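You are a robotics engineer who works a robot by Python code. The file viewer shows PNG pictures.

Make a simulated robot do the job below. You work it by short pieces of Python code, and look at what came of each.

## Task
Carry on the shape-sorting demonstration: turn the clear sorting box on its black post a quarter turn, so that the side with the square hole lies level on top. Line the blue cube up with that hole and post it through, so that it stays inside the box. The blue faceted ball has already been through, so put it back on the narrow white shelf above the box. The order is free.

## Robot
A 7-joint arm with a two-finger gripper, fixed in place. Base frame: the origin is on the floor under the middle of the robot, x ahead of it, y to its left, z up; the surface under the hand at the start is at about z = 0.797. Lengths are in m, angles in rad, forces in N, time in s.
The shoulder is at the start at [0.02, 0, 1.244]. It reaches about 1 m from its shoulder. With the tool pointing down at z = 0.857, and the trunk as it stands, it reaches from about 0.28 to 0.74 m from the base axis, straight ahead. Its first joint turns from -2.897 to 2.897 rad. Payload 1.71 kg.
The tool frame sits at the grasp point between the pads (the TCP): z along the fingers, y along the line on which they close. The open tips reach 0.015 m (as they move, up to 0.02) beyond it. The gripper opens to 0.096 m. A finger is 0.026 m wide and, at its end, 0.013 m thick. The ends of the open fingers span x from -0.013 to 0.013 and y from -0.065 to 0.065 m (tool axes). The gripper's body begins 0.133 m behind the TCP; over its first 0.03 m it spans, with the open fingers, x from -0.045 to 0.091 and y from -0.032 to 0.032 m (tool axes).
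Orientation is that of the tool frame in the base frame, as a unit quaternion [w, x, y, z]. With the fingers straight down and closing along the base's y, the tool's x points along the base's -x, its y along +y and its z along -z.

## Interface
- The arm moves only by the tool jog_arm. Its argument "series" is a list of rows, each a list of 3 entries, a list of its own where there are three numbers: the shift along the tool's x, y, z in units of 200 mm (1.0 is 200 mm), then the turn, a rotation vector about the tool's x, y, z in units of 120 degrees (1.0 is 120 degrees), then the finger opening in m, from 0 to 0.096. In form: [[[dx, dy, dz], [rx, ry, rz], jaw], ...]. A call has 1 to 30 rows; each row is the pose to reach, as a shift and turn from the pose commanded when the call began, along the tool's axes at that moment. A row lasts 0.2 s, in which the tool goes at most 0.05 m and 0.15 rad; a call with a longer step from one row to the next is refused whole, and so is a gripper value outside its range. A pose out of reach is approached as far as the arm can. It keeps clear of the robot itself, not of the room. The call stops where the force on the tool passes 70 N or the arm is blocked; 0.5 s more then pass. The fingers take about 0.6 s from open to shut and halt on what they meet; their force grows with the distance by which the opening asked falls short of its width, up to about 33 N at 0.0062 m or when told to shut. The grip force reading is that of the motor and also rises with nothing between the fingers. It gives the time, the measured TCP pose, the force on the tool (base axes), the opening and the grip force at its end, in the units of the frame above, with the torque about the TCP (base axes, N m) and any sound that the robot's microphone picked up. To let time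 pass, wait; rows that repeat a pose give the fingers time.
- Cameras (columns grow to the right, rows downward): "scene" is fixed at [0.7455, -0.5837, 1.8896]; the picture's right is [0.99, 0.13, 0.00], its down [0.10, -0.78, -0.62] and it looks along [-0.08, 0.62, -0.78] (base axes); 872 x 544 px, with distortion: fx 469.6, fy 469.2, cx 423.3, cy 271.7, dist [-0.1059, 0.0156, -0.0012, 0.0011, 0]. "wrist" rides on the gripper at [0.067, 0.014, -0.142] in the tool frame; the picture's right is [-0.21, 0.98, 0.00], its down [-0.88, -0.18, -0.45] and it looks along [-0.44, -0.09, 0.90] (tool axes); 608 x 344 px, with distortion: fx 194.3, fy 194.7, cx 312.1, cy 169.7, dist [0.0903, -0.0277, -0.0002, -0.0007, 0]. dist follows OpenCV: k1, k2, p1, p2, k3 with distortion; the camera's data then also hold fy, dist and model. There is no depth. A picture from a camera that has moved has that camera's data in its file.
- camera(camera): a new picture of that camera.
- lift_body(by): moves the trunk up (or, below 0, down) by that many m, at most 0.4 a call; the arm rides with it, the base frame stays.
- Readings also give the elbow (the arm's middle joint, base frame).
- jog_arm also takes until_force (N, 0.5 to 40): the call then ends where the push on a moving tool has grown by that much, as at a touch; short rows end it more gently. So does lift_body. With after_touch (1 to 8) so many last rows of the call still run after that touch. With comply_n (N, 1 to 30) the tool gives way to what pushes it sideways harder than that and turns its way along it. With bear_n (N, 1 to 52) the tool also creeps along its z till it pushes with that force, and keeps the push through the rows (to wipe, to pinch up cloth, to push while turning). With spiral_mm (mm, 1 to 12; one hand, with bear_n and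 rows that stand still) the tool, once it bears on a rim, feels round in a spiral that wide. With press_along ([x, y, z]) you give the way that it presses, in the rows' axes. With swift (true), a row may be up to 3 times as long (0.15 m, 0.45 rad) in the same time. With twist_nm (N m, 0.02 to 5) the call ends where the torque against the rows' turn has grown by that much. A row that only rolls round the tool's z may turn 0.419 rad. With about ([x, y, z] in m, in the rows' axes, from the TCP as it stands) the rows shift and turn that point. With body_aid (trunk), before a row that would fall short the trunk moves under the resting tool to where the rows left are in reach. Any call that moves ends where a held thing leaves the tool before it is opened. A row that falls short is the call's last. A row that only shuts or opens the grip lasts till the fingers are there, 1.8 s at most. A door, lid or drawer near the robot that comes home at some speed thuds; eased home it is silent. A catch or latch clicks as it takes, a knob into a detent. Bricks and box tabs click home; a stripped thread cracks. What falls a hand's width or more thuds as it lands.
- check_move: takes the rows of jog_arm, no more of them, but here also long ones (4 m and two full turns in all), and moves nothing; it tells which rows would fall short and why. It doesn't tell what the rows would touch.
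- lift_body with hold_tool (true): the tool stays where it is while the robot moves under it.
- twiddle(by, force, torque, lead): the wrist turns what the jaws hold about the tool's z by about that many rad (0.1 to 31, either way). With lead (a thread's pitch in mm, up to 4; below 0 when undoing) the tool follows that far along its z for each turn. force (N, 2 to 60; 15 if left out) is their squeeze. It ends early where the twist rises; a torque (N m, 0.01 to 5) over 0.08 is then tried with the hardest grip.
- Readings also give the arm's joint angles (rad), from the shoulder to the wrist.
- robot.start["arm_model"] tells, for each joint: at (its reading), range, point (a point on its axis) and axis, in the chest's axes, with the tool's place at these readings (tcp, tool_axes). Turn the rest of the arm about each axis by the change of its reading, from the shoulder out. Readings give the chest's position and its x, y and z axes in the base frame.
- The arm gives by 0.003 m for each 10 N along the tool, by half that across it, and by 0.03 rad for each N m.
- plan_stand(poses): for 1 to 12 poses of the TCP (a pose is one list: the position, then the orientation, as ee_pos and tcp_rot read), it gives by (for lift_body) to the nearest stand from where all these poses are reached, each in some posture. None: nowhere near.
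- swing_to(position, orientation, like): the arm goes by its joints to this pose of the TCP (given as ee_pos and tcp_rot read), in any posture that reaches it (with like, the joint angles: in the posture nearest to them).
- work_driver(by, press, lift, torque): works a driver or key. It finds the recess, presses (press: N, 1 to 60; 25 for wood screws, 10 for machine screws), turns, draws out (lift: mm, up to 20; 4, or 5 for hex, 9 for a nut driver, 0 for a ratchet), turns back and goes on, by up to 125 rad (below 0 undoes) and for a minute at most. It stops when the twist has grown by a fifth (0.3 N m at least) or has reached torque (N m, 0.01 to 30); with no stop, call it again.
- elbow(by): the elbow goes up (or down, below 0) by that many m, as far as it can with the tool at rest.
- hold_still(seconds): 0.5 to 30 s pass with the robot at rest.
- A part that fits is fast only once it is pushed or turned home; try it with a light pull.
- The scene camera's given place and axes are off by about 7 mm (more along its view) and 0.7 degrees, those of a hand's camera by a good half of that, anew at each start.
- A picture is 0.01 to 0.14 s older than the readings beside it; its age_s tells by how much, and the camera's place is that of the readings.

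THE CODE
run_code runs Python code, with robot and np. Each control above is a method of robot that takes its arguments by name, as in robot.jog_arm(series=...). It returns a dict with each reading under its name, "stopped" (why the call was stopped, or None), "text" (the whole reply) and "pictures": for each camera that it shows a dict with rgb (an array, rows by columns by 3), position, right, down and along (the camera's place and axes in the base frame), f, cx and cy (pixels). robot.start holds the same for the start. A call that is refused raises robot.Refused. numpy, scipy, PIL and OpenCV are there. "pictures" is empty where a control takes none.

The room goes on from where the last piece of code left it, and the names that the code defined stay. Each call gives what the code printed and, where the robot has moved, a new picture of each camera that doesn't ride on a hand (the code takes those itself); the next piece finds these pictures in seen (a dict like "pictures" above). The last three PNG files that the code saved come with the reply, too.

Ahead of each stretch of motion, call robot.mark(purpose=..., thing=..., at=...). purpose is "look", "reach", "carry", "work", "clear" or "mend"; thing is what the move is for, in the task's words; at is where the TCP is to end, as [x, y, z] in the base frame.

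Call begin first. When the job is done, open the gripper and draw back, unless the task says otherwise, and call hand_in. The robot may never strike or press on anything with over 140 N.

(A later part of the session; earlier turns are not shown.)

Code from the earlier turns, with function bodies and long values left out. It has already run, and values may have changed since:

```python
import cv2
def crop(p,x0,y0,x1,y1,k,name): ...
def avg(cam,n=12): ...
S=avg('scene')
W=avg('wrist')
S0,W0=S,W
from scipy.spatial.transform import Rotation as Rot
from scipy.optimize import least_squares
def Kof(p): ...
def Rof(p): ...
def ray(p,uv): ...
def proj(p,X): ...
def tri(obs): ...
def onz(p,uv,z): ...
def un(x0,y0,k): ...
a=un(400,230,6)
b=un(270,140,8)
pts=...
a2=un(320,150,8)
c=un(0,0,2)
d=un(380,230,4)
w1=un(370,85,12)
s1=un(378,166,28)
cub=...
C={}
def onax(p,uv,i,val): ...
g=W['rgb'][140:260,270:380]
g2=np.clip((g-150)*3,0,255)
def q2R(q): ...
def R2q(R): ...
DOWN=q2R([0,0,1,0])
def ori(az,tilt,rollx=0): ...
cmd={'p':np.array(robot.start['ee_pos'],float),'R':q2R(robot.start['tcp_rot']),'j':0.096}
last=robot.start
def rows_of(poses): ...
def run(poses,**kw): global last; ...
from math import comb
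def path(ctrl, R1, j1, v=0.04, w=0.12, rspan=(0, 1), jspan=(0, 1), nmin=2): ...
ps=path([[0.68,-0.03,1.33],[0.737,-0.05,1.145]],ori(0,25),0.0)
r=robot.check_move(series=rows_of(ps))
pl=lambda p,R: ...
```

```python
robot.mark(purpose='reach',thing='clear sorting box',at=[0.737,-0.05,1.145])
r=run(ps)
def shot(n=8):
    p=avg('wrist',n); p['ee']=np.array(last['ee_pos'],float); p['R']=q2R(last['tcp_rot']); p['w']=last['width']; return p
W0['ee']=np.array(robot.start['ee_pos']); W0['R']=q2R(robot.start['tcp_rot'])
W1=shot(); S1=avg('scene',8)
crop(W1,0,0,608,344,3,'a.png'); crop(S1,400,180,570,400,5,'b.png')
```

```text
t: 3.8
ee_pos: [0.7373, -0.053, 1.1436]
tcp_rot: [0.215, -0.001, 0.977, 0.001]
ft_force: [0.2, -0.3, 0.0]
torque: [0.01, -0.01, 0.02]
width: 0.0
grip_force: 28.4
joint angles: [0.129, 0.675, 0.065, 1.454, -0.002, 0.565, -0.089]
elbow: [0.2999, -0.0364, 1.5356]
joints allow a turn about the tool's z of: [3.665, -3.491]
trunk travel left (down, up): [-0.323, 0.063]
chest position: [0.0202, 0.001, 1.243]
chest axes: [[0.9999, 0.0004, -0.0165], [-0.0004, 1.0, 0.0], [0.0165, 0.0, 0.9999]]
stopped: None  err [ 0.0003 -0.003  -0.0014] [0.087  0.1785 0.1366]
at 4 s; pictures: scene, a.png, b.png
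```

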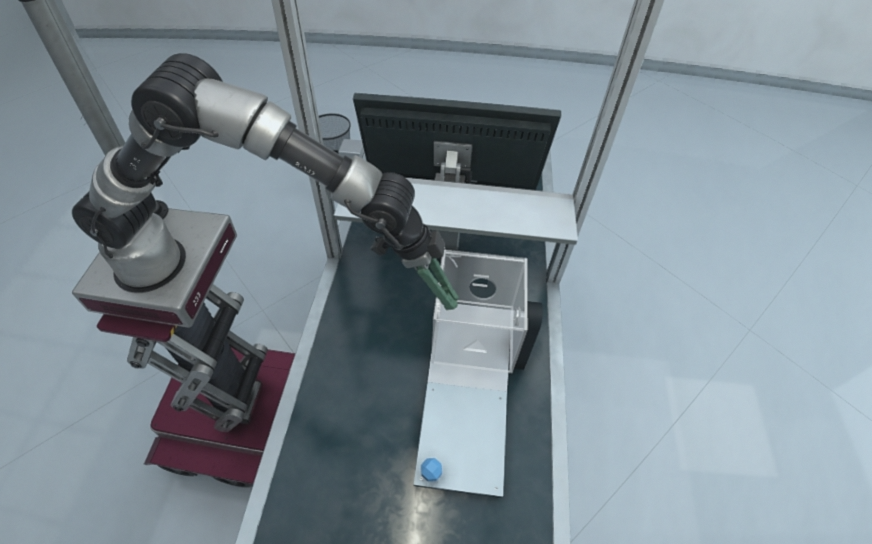

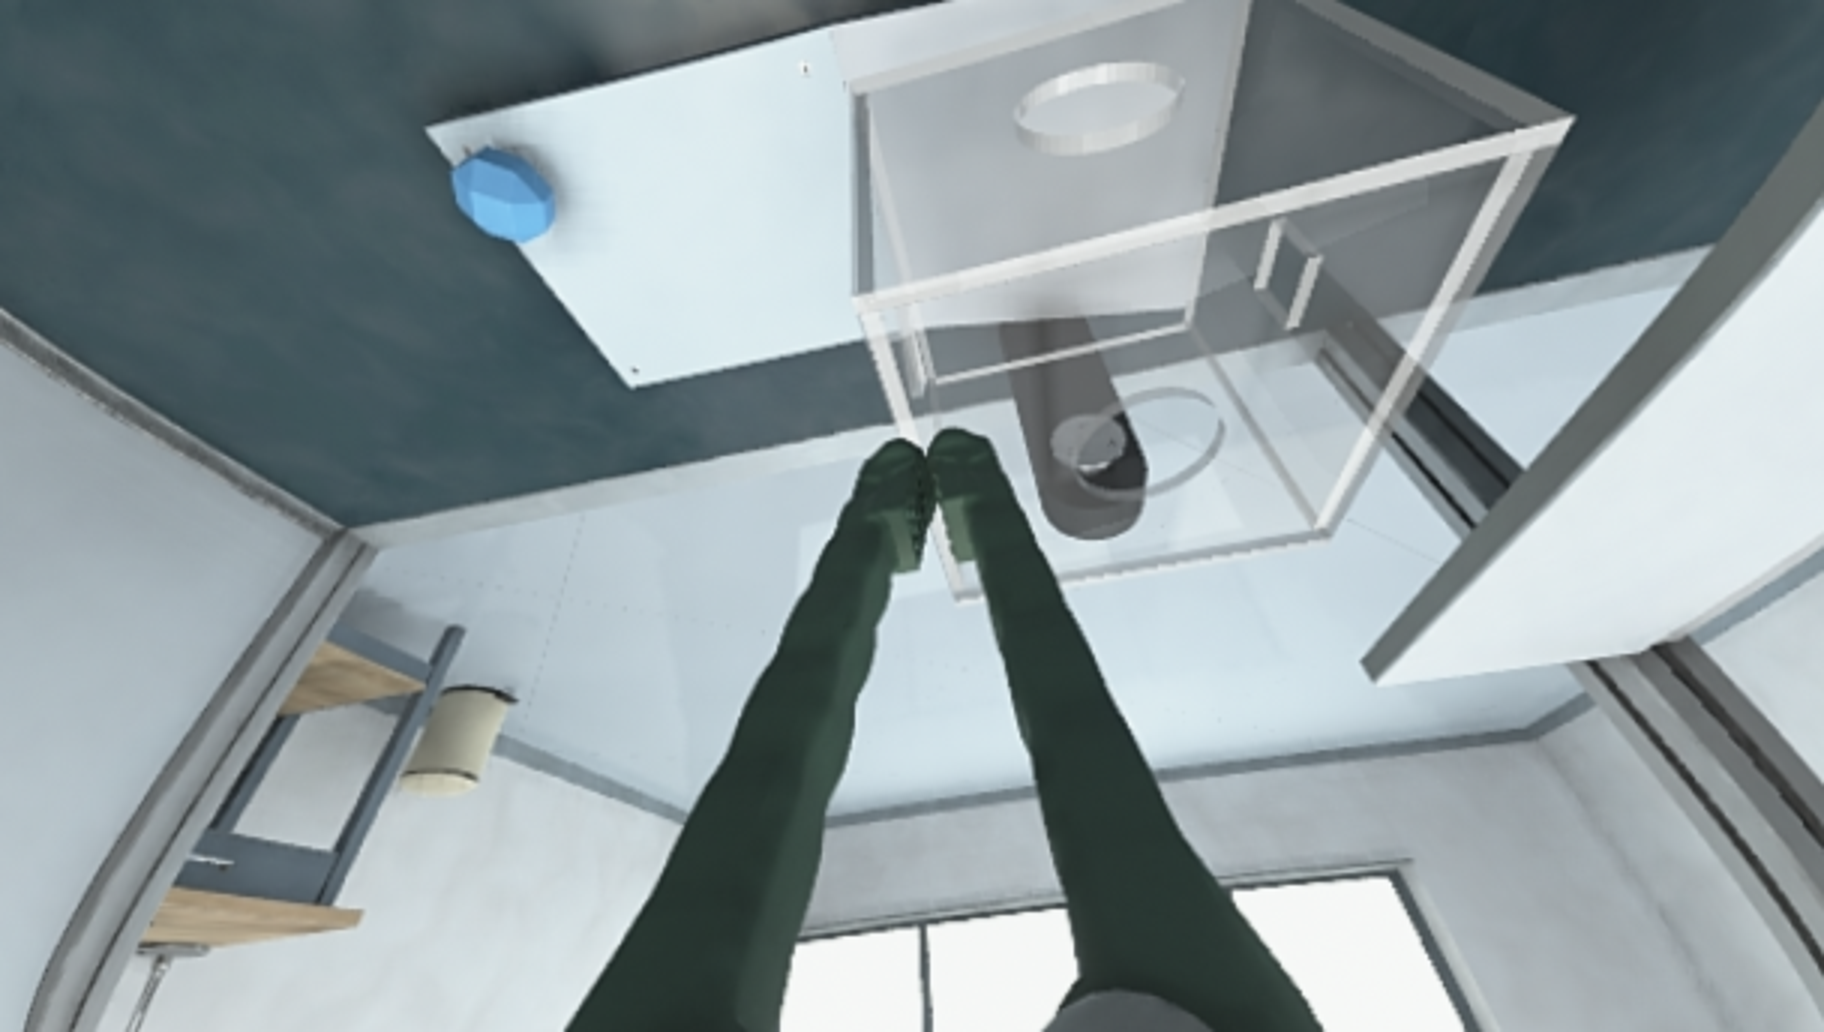

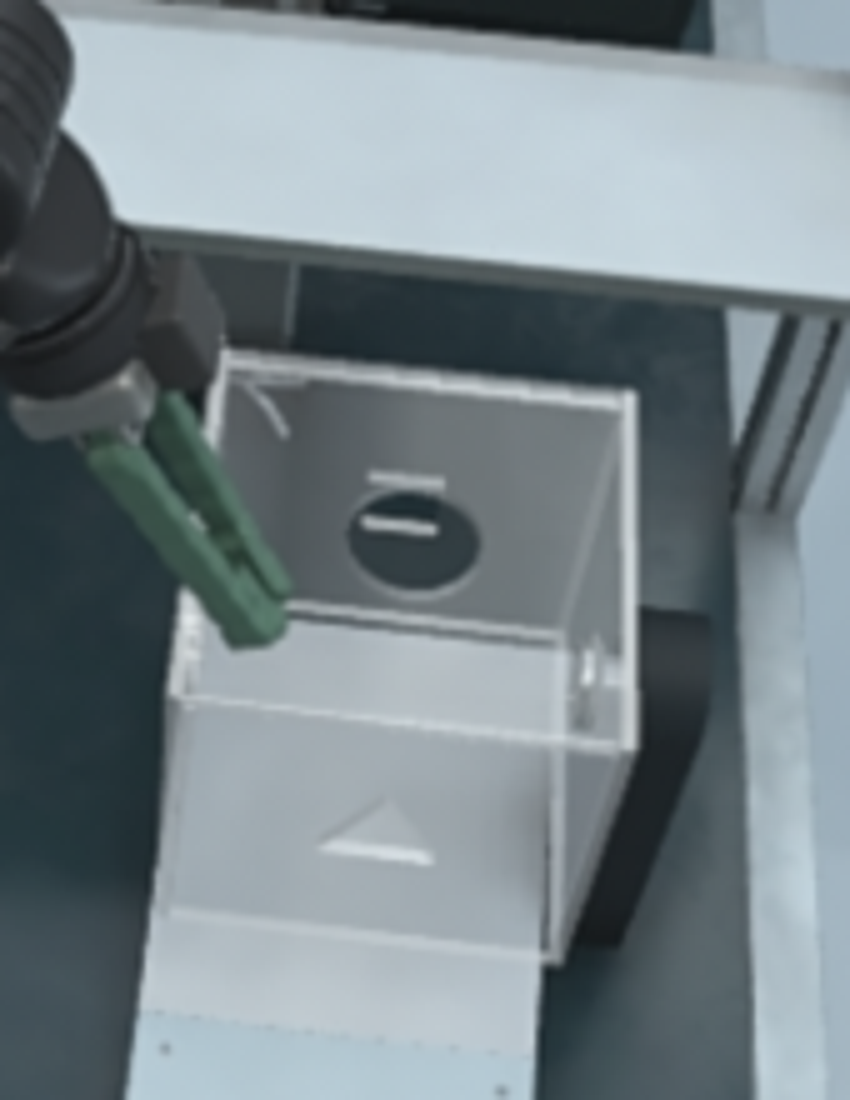

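```python
crop(W1,270,0,400,130,8,'a.png'); crop(W1,400,0,540,130,8,'b.png'); crop(W1,270,110,480,240,7,'c.png')
```

```text
at 4 s; pictures: a.png, b.png, c.png
```

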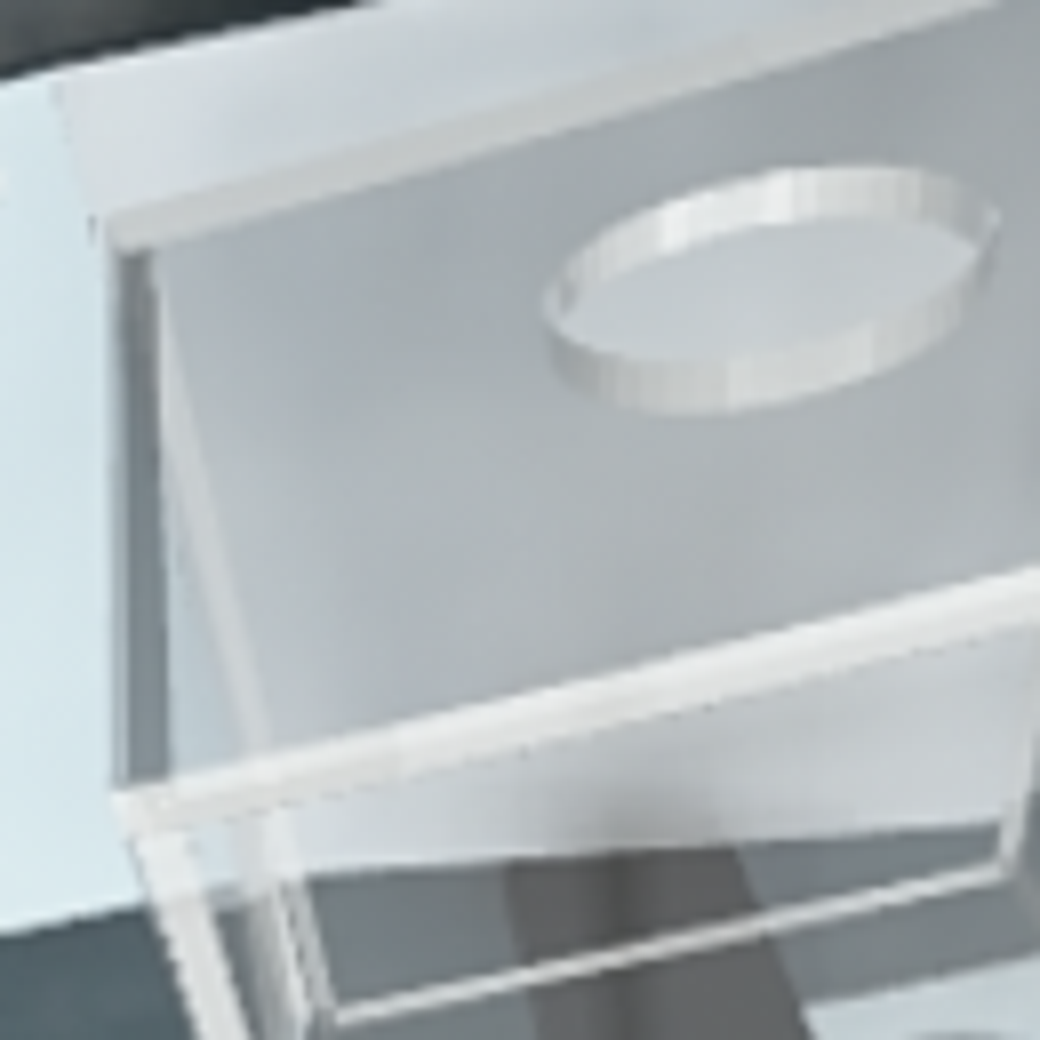

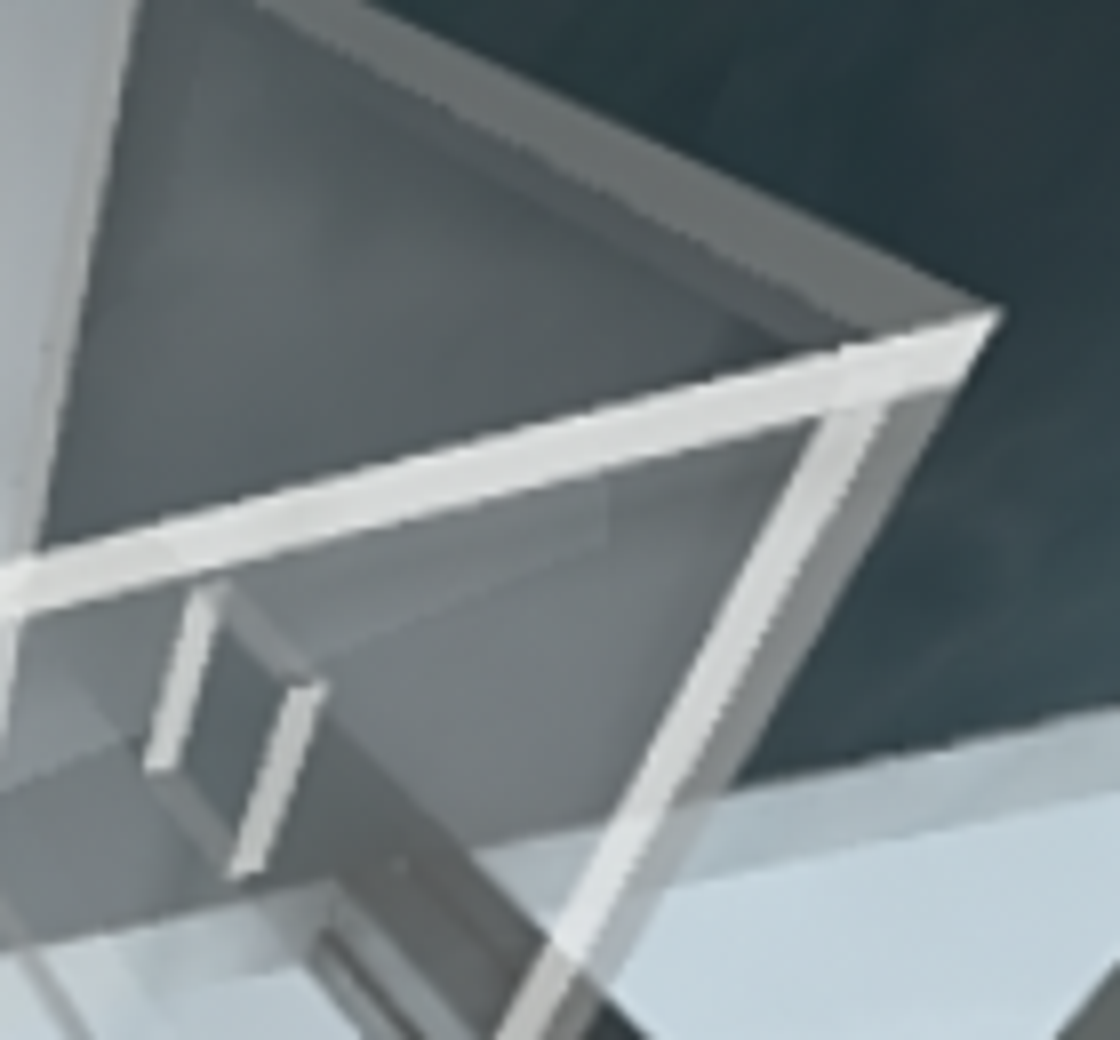

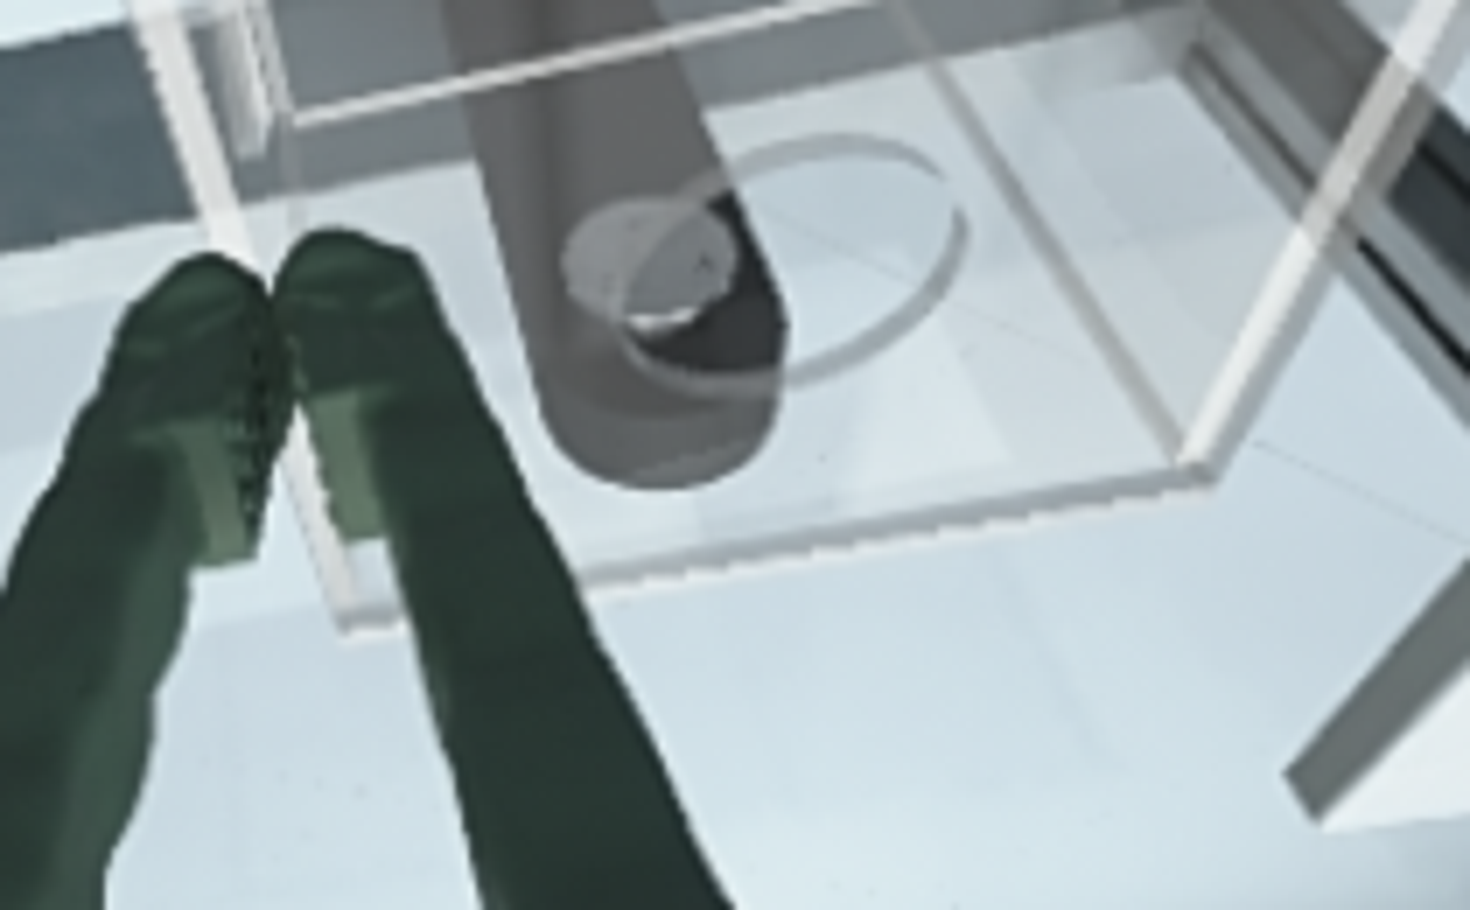

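```python
crop(W1,130,0,290,140,8,'a.png'); crop(S0,405,370,520,505,8,'b.png'); crop(W0,350,40,460,280,5,'c.png')
```

```text
at 4 s; pictures: a.png, b.png, c.png
```

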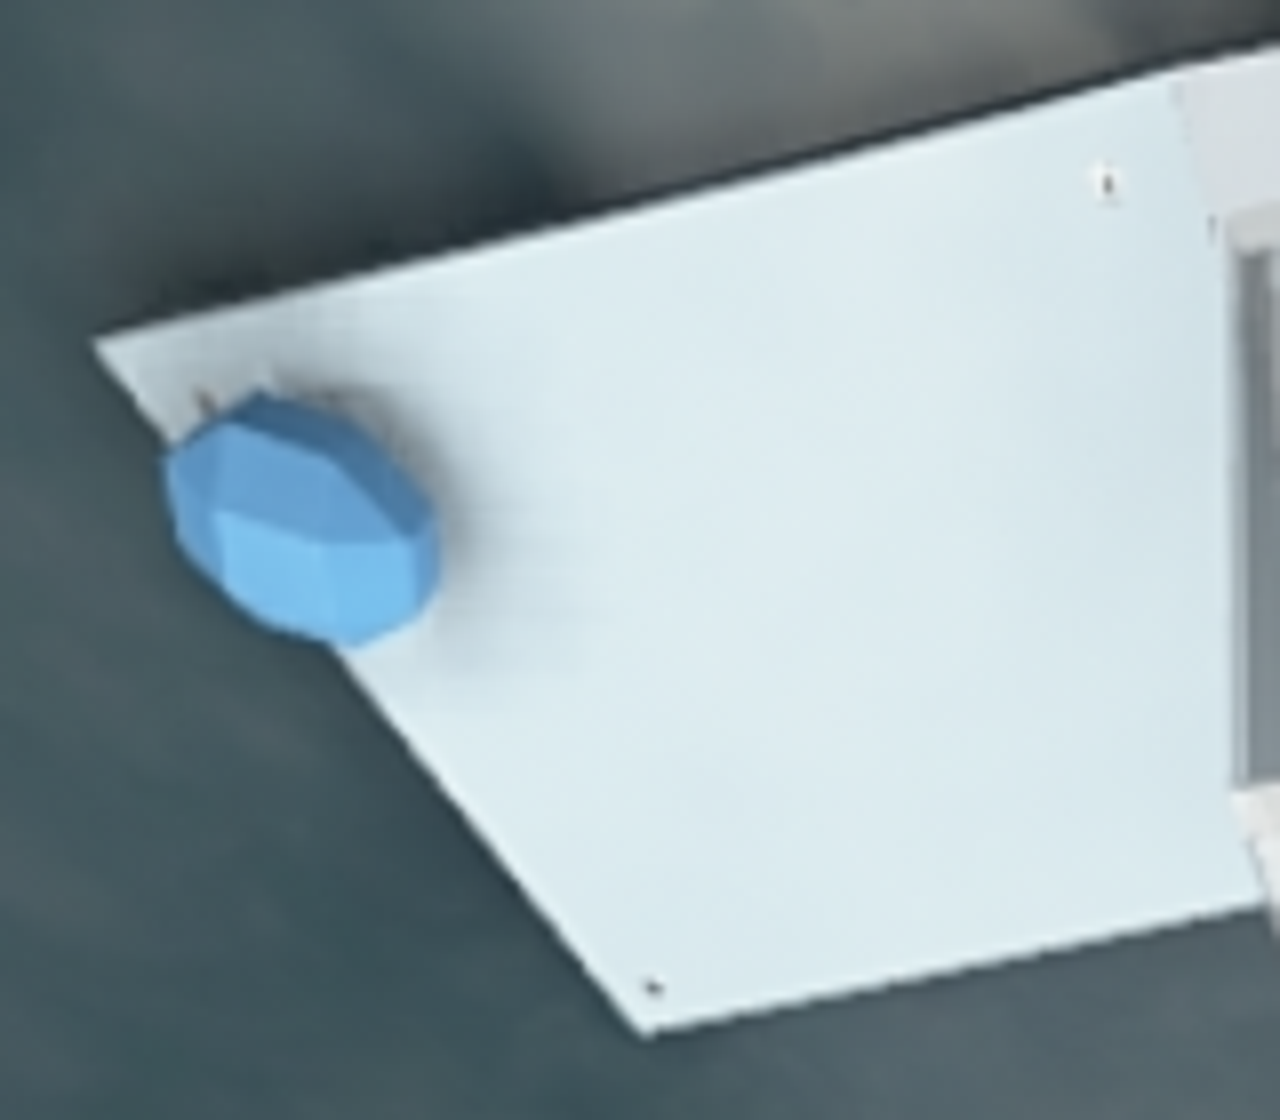

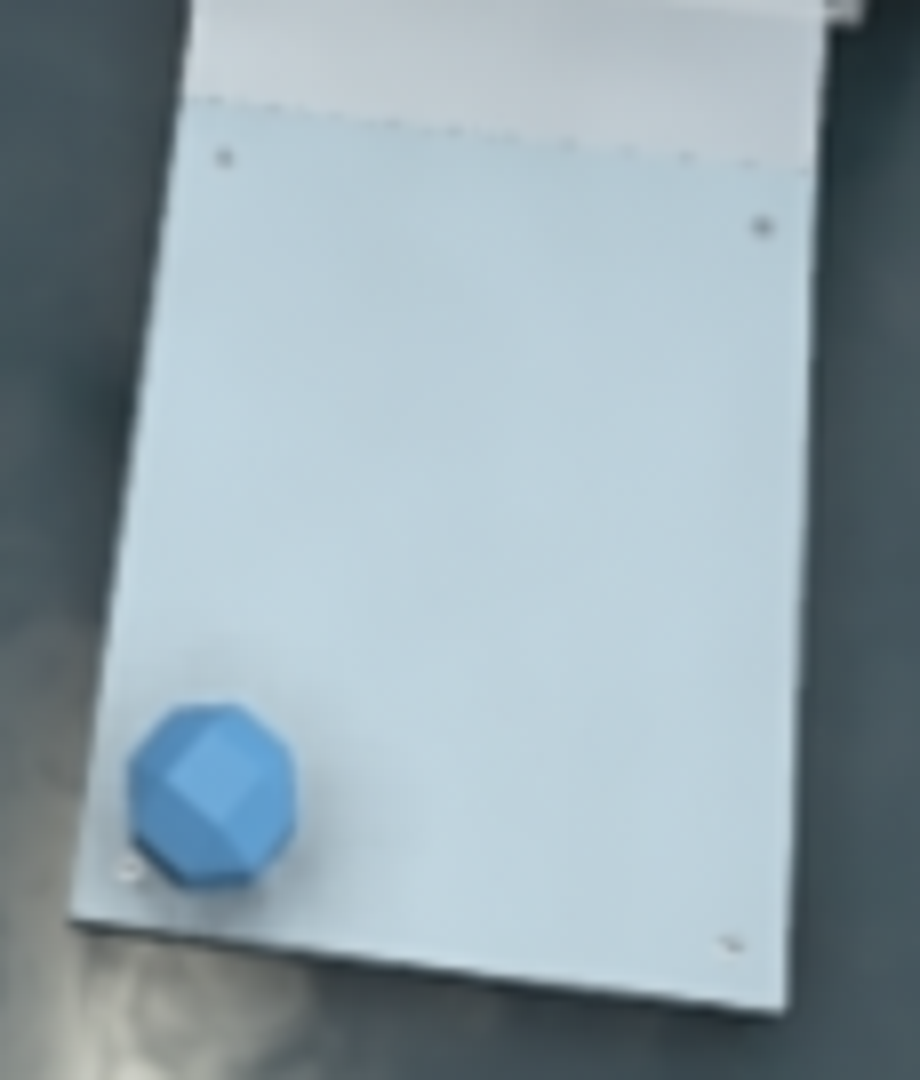

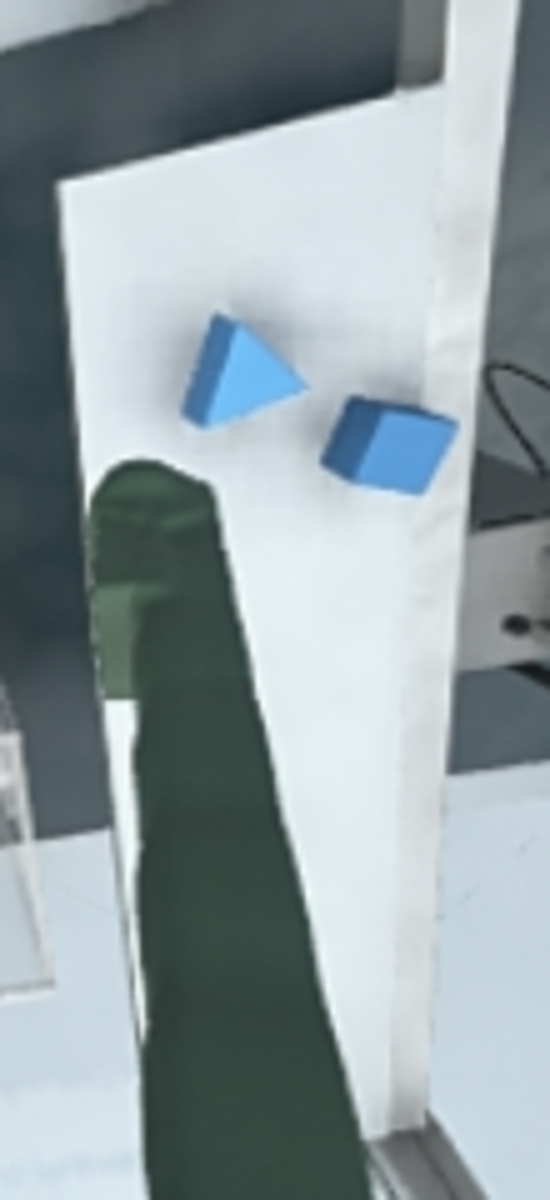

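```python
A_=un(270,0,8);B_=un(400,0,8);C_=un(270,110,7);D_=un(130,0,8);E_=un(405,370,8);F_=un(350,40,5);G_=un(425,240,7)
views={'S':S0,'W0':W0,'W1':W1}
free={
 'pl1':{'S':E_(71,915),'W1':D_(91,342)},'pl2':{'S':E_(787,1012),'W1':D_(643,1038)},
 'sc1':{'S':E_(224,157),'W1':D_(1107,183)},'sc2':{'S':E_(731,942),'W1':D_(653,987)},'sc3':{'S':E_(130,868),'W1':D_(204,401)},
 'pl3':{'S':E_(182,97),'W1':D_(1172,66),'W0':b(165,155)},
 'sh1':{'S':a2(112,521),'W0':F_(58,183)},'sh2':{'S':a2(220,222),'W0':F_(445,85)},
 'sh3':{'S':c(1155,478),'W1':C_(1325,833)},
 'pr1':{'S':a2(463,293),'W0':w1(505,393)},'pr2':{'S':a2(346,346),'W0':w1(335,235)},'pr3':{'S':a2(463,385),'W0':w1(252,492)},
}
for k,(p,q) in cub.items(): free['c'+k]={'S':p,'W0':q}
# box corners: (ix,sy,sz) in the box's own frame; (view, angle id, uv)
boxobs=[((0,1,1),'S',0,G_(127,66)),((1,1,1),'S',0,G_(717,127)),((1,-1,1),'S',0,G_(716,630)),((0,-1,1),'S',0,G_(61,552)),((1,-1,-1),'S',0,G_(611,931)),
 ((0,1,1),'W0',0,b(672,372)),((1,1,1),'W0',0,b(730,781)),((1,-1,1),'W0',0,b(246,861)),((0,-1,1),'W0',0,b(124,468)),((0,-1,-1),'W0',0,b(178,232)),
 ((0,1,1),'W1',0,B_(1005,308)),((0,-1,1),'W1',0,A_(111,793)),((0,-1,-1),'W1',0,A_(106,218)),((1,1,1),'W1',0,C_(1215,492)),((1,-1,1),'W1',0,C_(338,643))]
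def corr(p,x):
    q=dict(p); R=Rof(p)
    if 'ee' in p: dp,dr=x[6:9],x[9:12]
    else: dp,dr=x[0:3],x[3:6]
    q['position']=np.array(p['position'])+R@dp; R2=R@Rot.from_rotvec(dr).as_matrix()
    q['right'],q['down'],q['along']=R2.T; return q
def boxpt(bp,th,loc):
    xc,yc,zc,hx,h,yaw=bp
    return np.array([xc,yc,zc])+(Rot.from_euler('z',yaw)*Rot.from_euler('x',th)).apply(loc)
def solve(ths,verbose=True):
    names=list(free); X0=[tri([(views[v],uv) for v,uv in free[n].items()])[0] for n in names]
    nt=len(ths)
    x0=np.r_[np.zeros(12),[0.798,0.03,0.99,0.095,0.095,0],ths,np.ravel(X0)]
    def res(x):
        cs={k:corr(v,x) for k,v in views.items()}; out=[]
        X=x[18+nt:].reshape(-1,3); P=dict(zip(names,X))
        for n in names:
            for v,uv in free[n].items(): out+=list((proj(cs[v],P[n])[0]-uv)/0.4)
        bp=x[12:18]
        for (ix,sy,sz),v,ti,uv in boxobs:
            out+=list((proj(cs[v],boxpt(bp,x[18+ti],[(2*ix-1)*bp[3],sy*bp[4],sz*bp[4]]))[0]-uv)/0.4)
        for grp in (['pl1','pl2','pl3'],['sc1','sc2','sc3'],['sh1','sh2','sh3','cbA','cbB'],['ctA','ctB','ctC','ctD'],['pr1','pr2','pr3']):
            z=np.array([P[g][2] for g in grp]); out+=list((z-z.mean())/0.0004)
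        out+=list(x[:12]/np.array([.004,.004,.007,.007,.007,.007,.0025,.0025,.004,.004,.004,.004]))
        return np.array(out)
    s=least_squares(res,x0,x_scale=0.01,loss='soft_l1',f_scale=2)
    sd=np.sqrt(np.diag(np.linalg.inv(s.jac.T@s.jac))); x=s.x
    P=dict(zip(names,x[18+nt:].reshape(-1,3)))
    if verbose:
        print('rms',np.sqrt(np.mean(s.fun**2)),'max',np.abs(s.fun).max()); print('scene',x[:6],'\nwrist',x[6:12],sd[6:12]); print('box',x[12:18],sd[12:18],'angles',np.degrees(x[18:18+nt]),np.degrees(sd[18:18+nt]))
        for n in names: print(n,P[n])
    return x,P,s
X,P,sol=solve([0])
print(np.round(sol.fun,1))
```

```text
rms 0.5438689015897485 max 1.8214460180280412
scene [ 0.0013  0.0009  0.0016  0.0011  0.0015 -0.0092] 
wrist [-0.0002 -0.0003 -0.0061  0.0046 -0.0064 -0.0005] [0.0023 0.0024 0.0017 0.0019 0.0019 0.0028]
box [0.7978 0.027  0.9904 0.0943 0.0957 0.0007] [0.0022 0.0026 0.003  0.0005 0.0005 0.0027] angles [-0.4795] [0.2112]
pl1 [ 0.6982 -0.3273  0.8192]
pl2 [ 0.8935 -0.3275  0.8192]
sc1 [ 0.7123 -0.1     0.821 ]
sc2 [ 0.8764 -0.3119  0.821 ]
sc3 [ 0.7123 -0.3128  0.821 ]
pl3 [ 0.6971 -0.0803  0.8191]
sh1 [0.4426 0.1601 1.1229]
sh2 [0.4426 0.2953 1.1228]
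sh3 [0.9997 0.1624 1.123 ]
pr1 [0.5326 0.242  1.1489]
pr2 [0.5025 0.2161 1.1488]
pr3 [0.5401 0.203  1.1489]
ctA [0.547  0.2676 1.1511]
ctB [0.5738 0.2587 1.151 ]
ctC [0.5855 0.2838 1.151 ]
ctD [0.5578 0.2962 1.1511]
cbA [0.547  0.2682 1.1229]
cbB [0.5731 0.2574 1.1228]
[ 0.2  0.2  0.1 -0.2  1.  -0.3 -0.7 -0.8  0.1  0.2  0.1 -0.1 -0.1  0.2  0.2 -0.   0.1 -0.2 -0.2  0.1  0.3 -0.5 -0.6 -0.2  0.6  0.6 -0.4  0.1  0.2
  0.2  0.2 -0.7 -0.3 -0.1  0.2  0.5  0.2 -0.3  0.4  0.2 -0.  -0.4 -0.  -0.8 -0.4  0.1  0.2  0.  -0.  -0.2 -0.1  0.4  0.2  0.1  0.3 -1.2 -0.6 -0.2
 -0.5  0.3  0.3  0.5 -0.3  1.5  0.7  0.2 -0.1 -0.   0.   0.1  0.1 -0.6 -0.4 -0.1  1.1 -0.3 -1.6 -0.3 -0.3 -0.5 -0.3  1.  -0.4  1.3 -0.1 -0.9  0.7
  1.5  0.6 -0.1 -0.5  0.1 -0.9 -0.6 -0.5  0.1  0.2  0.2  0.3 -1.1 -0.1  0.8  1.8  0.4  0.1  0.  -0.1  0.   0.  -0.1 -0.  -0.1  0.2 -0.  -0.1  0.1
 -0.2 -0.1  0.2  0.1 -0.2  0.   0.3  0.2  0.2  0.2  0.2 -1.3 -0.1 -0.1 -1.5  1.1 -1.6 -0.1]
at 4 s; pictures: none, as the robot has not moved
```

```python
bp=X[12:18].copy(); tipc=np.array([0.002,0.008,0.013]); rt=0.007
off=np.array(last['ee_pos'])-cmd['p']
def arcpose(th):
    f=th/90; R=ori(0,25,32*f); s=0.069+0.006*f
    cpt=boxpt(bp,np.radians(th),[-0.056,-s,bp[4]+rt])
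    return (cpt-R.apply(tipc)-off,R,0.0)
p0=arcpose(0)
ps=[(cmd['p']+(p0[0]-cmd['p'])*t,p0[1],0.0) for t in (0.33,0.66,1)]+[arcpose(t) for t in np.arange(4,41,4)]
print([p[0] for p in ps], arcpose(90)[0])
print(robot.check_move(series=rows_of(ps+[arcpose(t) for t in (50,60,70,80,90)]))['text'])
robot.mark(purpose='work',thing='clear sorting box',at=list(map(float,arcpose(90)[0]+off)))
r=run(ps,until_force=25)
W2=shot(); S2=avg('scene',8)
crop(W2,0,0,608,344,3,'a.png'); crop(S2,400,200,570,420,5,'b.png')
```

```text
[array([ 0.7373, -0.049 ,  1.1325]), array([ 0.7376, -0.0481,  1.12  ]), array([ 0.7378, -0.0471,  1.1071]), array([ 0.7378, -0.0546,  1.1018]), array([ 0.7378, -0.0618,  1.096 ]), array([ 0.7379, -0.0686,  1.0897]), array([ 0.7379, -0.0749,  1.083 ]), array([ 0.7379, -0.0808,  1.0758]), array([ 0.7379, -0.0861,  1.0682]), array([ 0.7379, -0.0909,  1.0602]), array([ 0.7379, -0.0952,  1.052 ]), array([ 0.7379, -0.0988,  1.0434]), array([ 0.7379, -0.1019,  1.0347])] [ 0.7379 -0.0863  0.9232]
every row is in reach
t: 9.5
ee_pos: [0.7364, -0.1023, 1.0335]
tcp_rot: [0.215, 0.025, 0.969, 0.122]
ft_force: [0.2, -0.9, 2.0]
torque: [-0.01, -0.02, -0.02]
width: 0.0
grip_force: 28.0
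joint angles: [0.489, 0.911, 0.372, 1.442, 0.143, 0.452, -0.375]
elbow: [0.3293, -0.1472, 1.4632]
joints allow a turn about the tool's z of: [4.014, -3.491]
trunk travel left (down, up): [-0.323, 0.063]
chest position: [0.0203, 0.0012, 1.243]
chest axes: [[0.9999, 0.0001, -0.0167], [-0.0001, 1.0, -0.0001], [0.0167, 0.0001, 0.9999]]
stopped: None  err [-0.0015 -0.0004 -0.0012] [ 0.0788 -0.0481  0.2247]
at 9 s; pictures: scene, a.png, b.png
```

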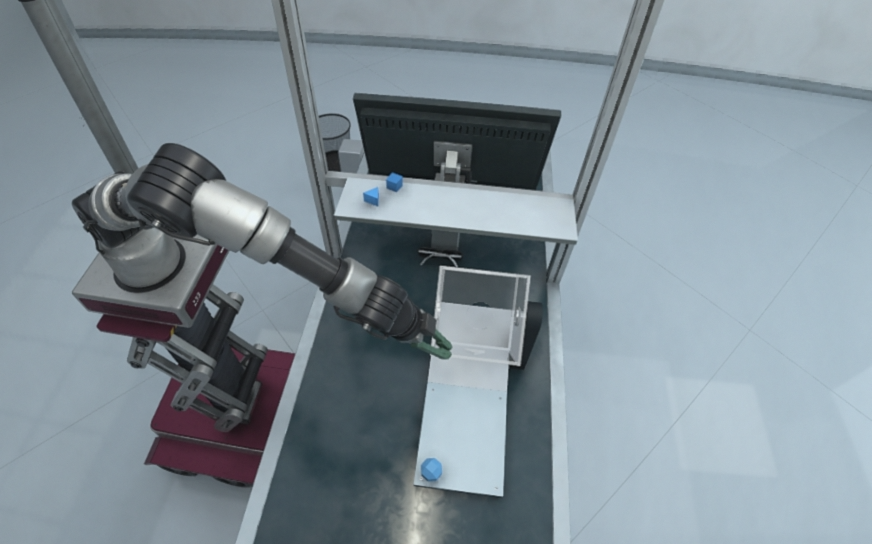

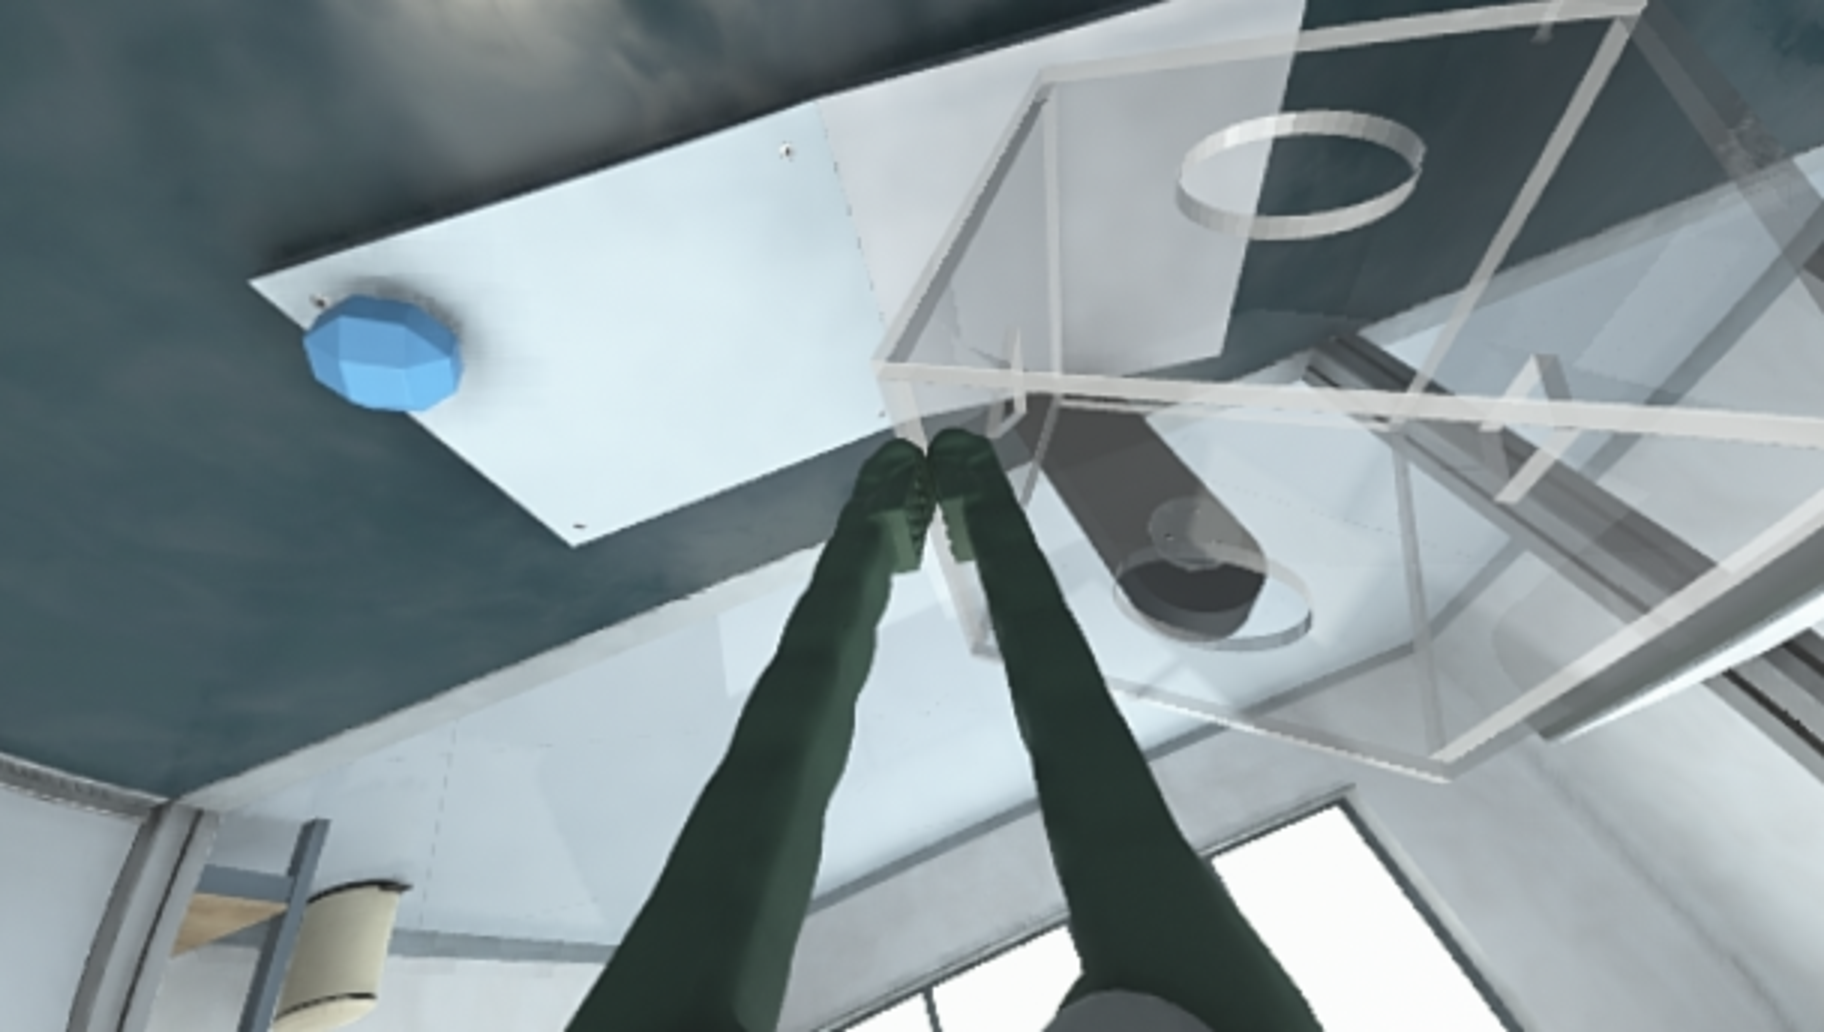

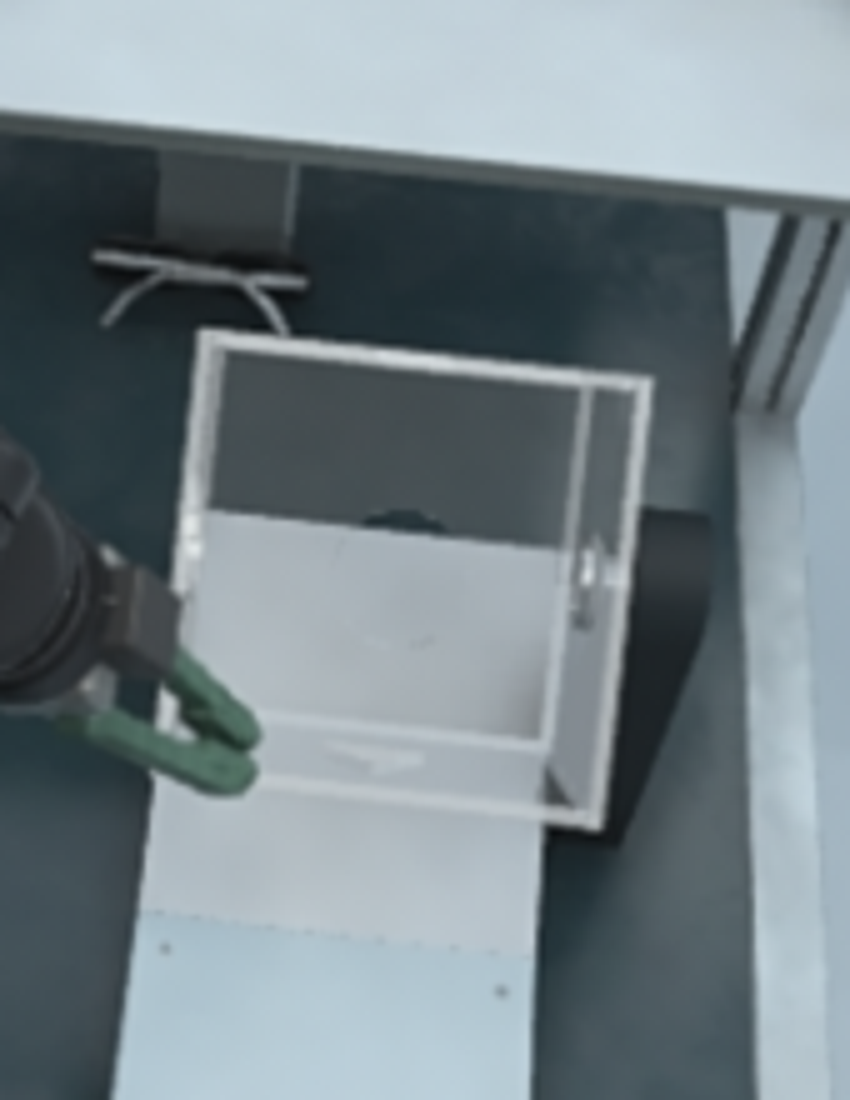

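```python
T3=un(0,0,3); H_=un(400,200,5)
views['W2']=W2
for n,uv in {'pl1':(247,282),'pl2':(574,548),'sc1':(787,151),'sc2':(579,526),'sc3':(319,301),'pl3':(816,100)}.items(): free[n]['W2']=T3(*uv)
boxobs+=[((0,-1,1),'W2',1,T3(871,360)),((0,-1,-1),'W2',1,T3(1042,70)),((1,1,1),'W2',1,T3(1449,784)),((1,-1,1),'W2',1,T3(973,656)),
 ((0,1,1),'S',1,H_(198,328)),((1,1,1),'S',1,H_(655,377)),((1,-1,1),'S',1,H_(601,831))]
X,P,sol=solve([0,0.7])
```

```text
rms 0.6595767421399472 max 2.0808998115288277
scene [ 0.0003 -0.0023  0.0025  0.0023  0.0021 -0.0066] 
wrist [ 0.0027  0.0004 -0.0083  0.0074 -0.0048  0.0041] [0.0018 0.0016 0.0013 0.0012 0.0015 0.0023]
box [ 0.7969  0.0312  0.9921  0.0944  0.0958 -0.0009] [0.0018 0.0015 0.001  0.0003 0.0003 0.002 ] angles [-0.1376 38.7679] [0.1862 0.1868]
pl1 [ 0.6961 -0.323   0.8191]
pl2 [ 0.8916 -0.323   0.8189]
sc1 [ 0.7106 -0.0958  0.8202]
sc2 [ 0.8745 -0.3077  0.8202]
sc3 [ 0.7103 -0.3081  0.8202]
pl3 [ 0.6958 -0.0759  0.819 ]
sh1 [0.4422 0.1646 1.1254]
sh2 [0.4426 0.3    1.1254]
sh3 [0.999  0.1652 1.1254]
pr1 [0.5325 0.2461 1.1517]
pr2 [0.5023 0.2202 1.1516]
pr3 [0.5399 0.207  1.1517]
ctA [0.547  0.2715 1.154 ]
ctB [0.5737 0.2625 1.1539]
ctC [0.5855 0.2875 1.1539]
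ctD [0.5579 0.3001 1.154 ]
cbA [0.547  0.2725 1.1254]
cbB [0.573  0.2615 1.1254]
at 9 s; pictures: none, as the robot has not moved
```

```python
bp=X[12:18].copy(); off=np.array(last['ee_pos'])-cmd['p']; th0=np.degrees(X[19])
def tiploc(th):
    cpt=np.array(last['ee_pos'])+q2R(last['tcp_rot']).apply(tipc)
    return (Rot.from_euler('z',bp[5])*Rot.from_euler('x',np.radians(th))).inv().apply(cpt-bp[:3])
loc0=tiploc(th0); print(loc0)
def arcpose(th):
    f=(th-th0)/(90-th0); R=ori(0,25,32*40/90+(32-32*40/90)*f)
    return (boxpt(bp,np.radians(th),loc0+np.array([0,0.002*f,0]))-R.apply(tipc)-off,R,0.0)
ps=[arcpose(t) for t in np.linspace(th0,86,13)[1:]]
print(ps[0][0],ps[-1][0])
r=run(ps,until_force=25)
W3=shot(); S3=avg('scene',8)
crop(W3,0,0,608,344,3,'a.png'); crop(S3,425,240,550,390,7,'b.png')
```

```text
[-0.0567 -0.0762  0.1011]
[ 0.7378 -0.1038  1.026 ] [ 0.7379 -0.0876  0.933 ]
t: 14.1
ee_pos: [0.7371, -0.0907, 0.9318]
tcp_rot: [0.209, 0.058, 0.942, 0.257]
ft_force: [0.2, -2.7, -1.5]
torque: [-0.05, 0.01, 0.01]
width: 0.0
grip_force: 28.4
joint angles: [0.668, 1.229, 0.599, 1.321, 0.223, 0.468, -0.572]
elbow: [0.3406, -0.2239, 1.3502]
joints allow a turn about the tool's z of: [4.014, -3.142]
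trunk travel left (down, up): [-0.323, 0.063]
chest position: [0.0206, 0.0009, 1.243]
chest axes: [[0.9999, 0.0001, -0.0169], [-0.0001, 1.0, 0.0001], [0.0169, -0.0001, 0.9999]]
stopped: None  err [-0.0008 -0.0031 -0.0012] [-0.068   0.0126 -0.1154]
at 14 s; pictures: scene, a.png, b.png
```

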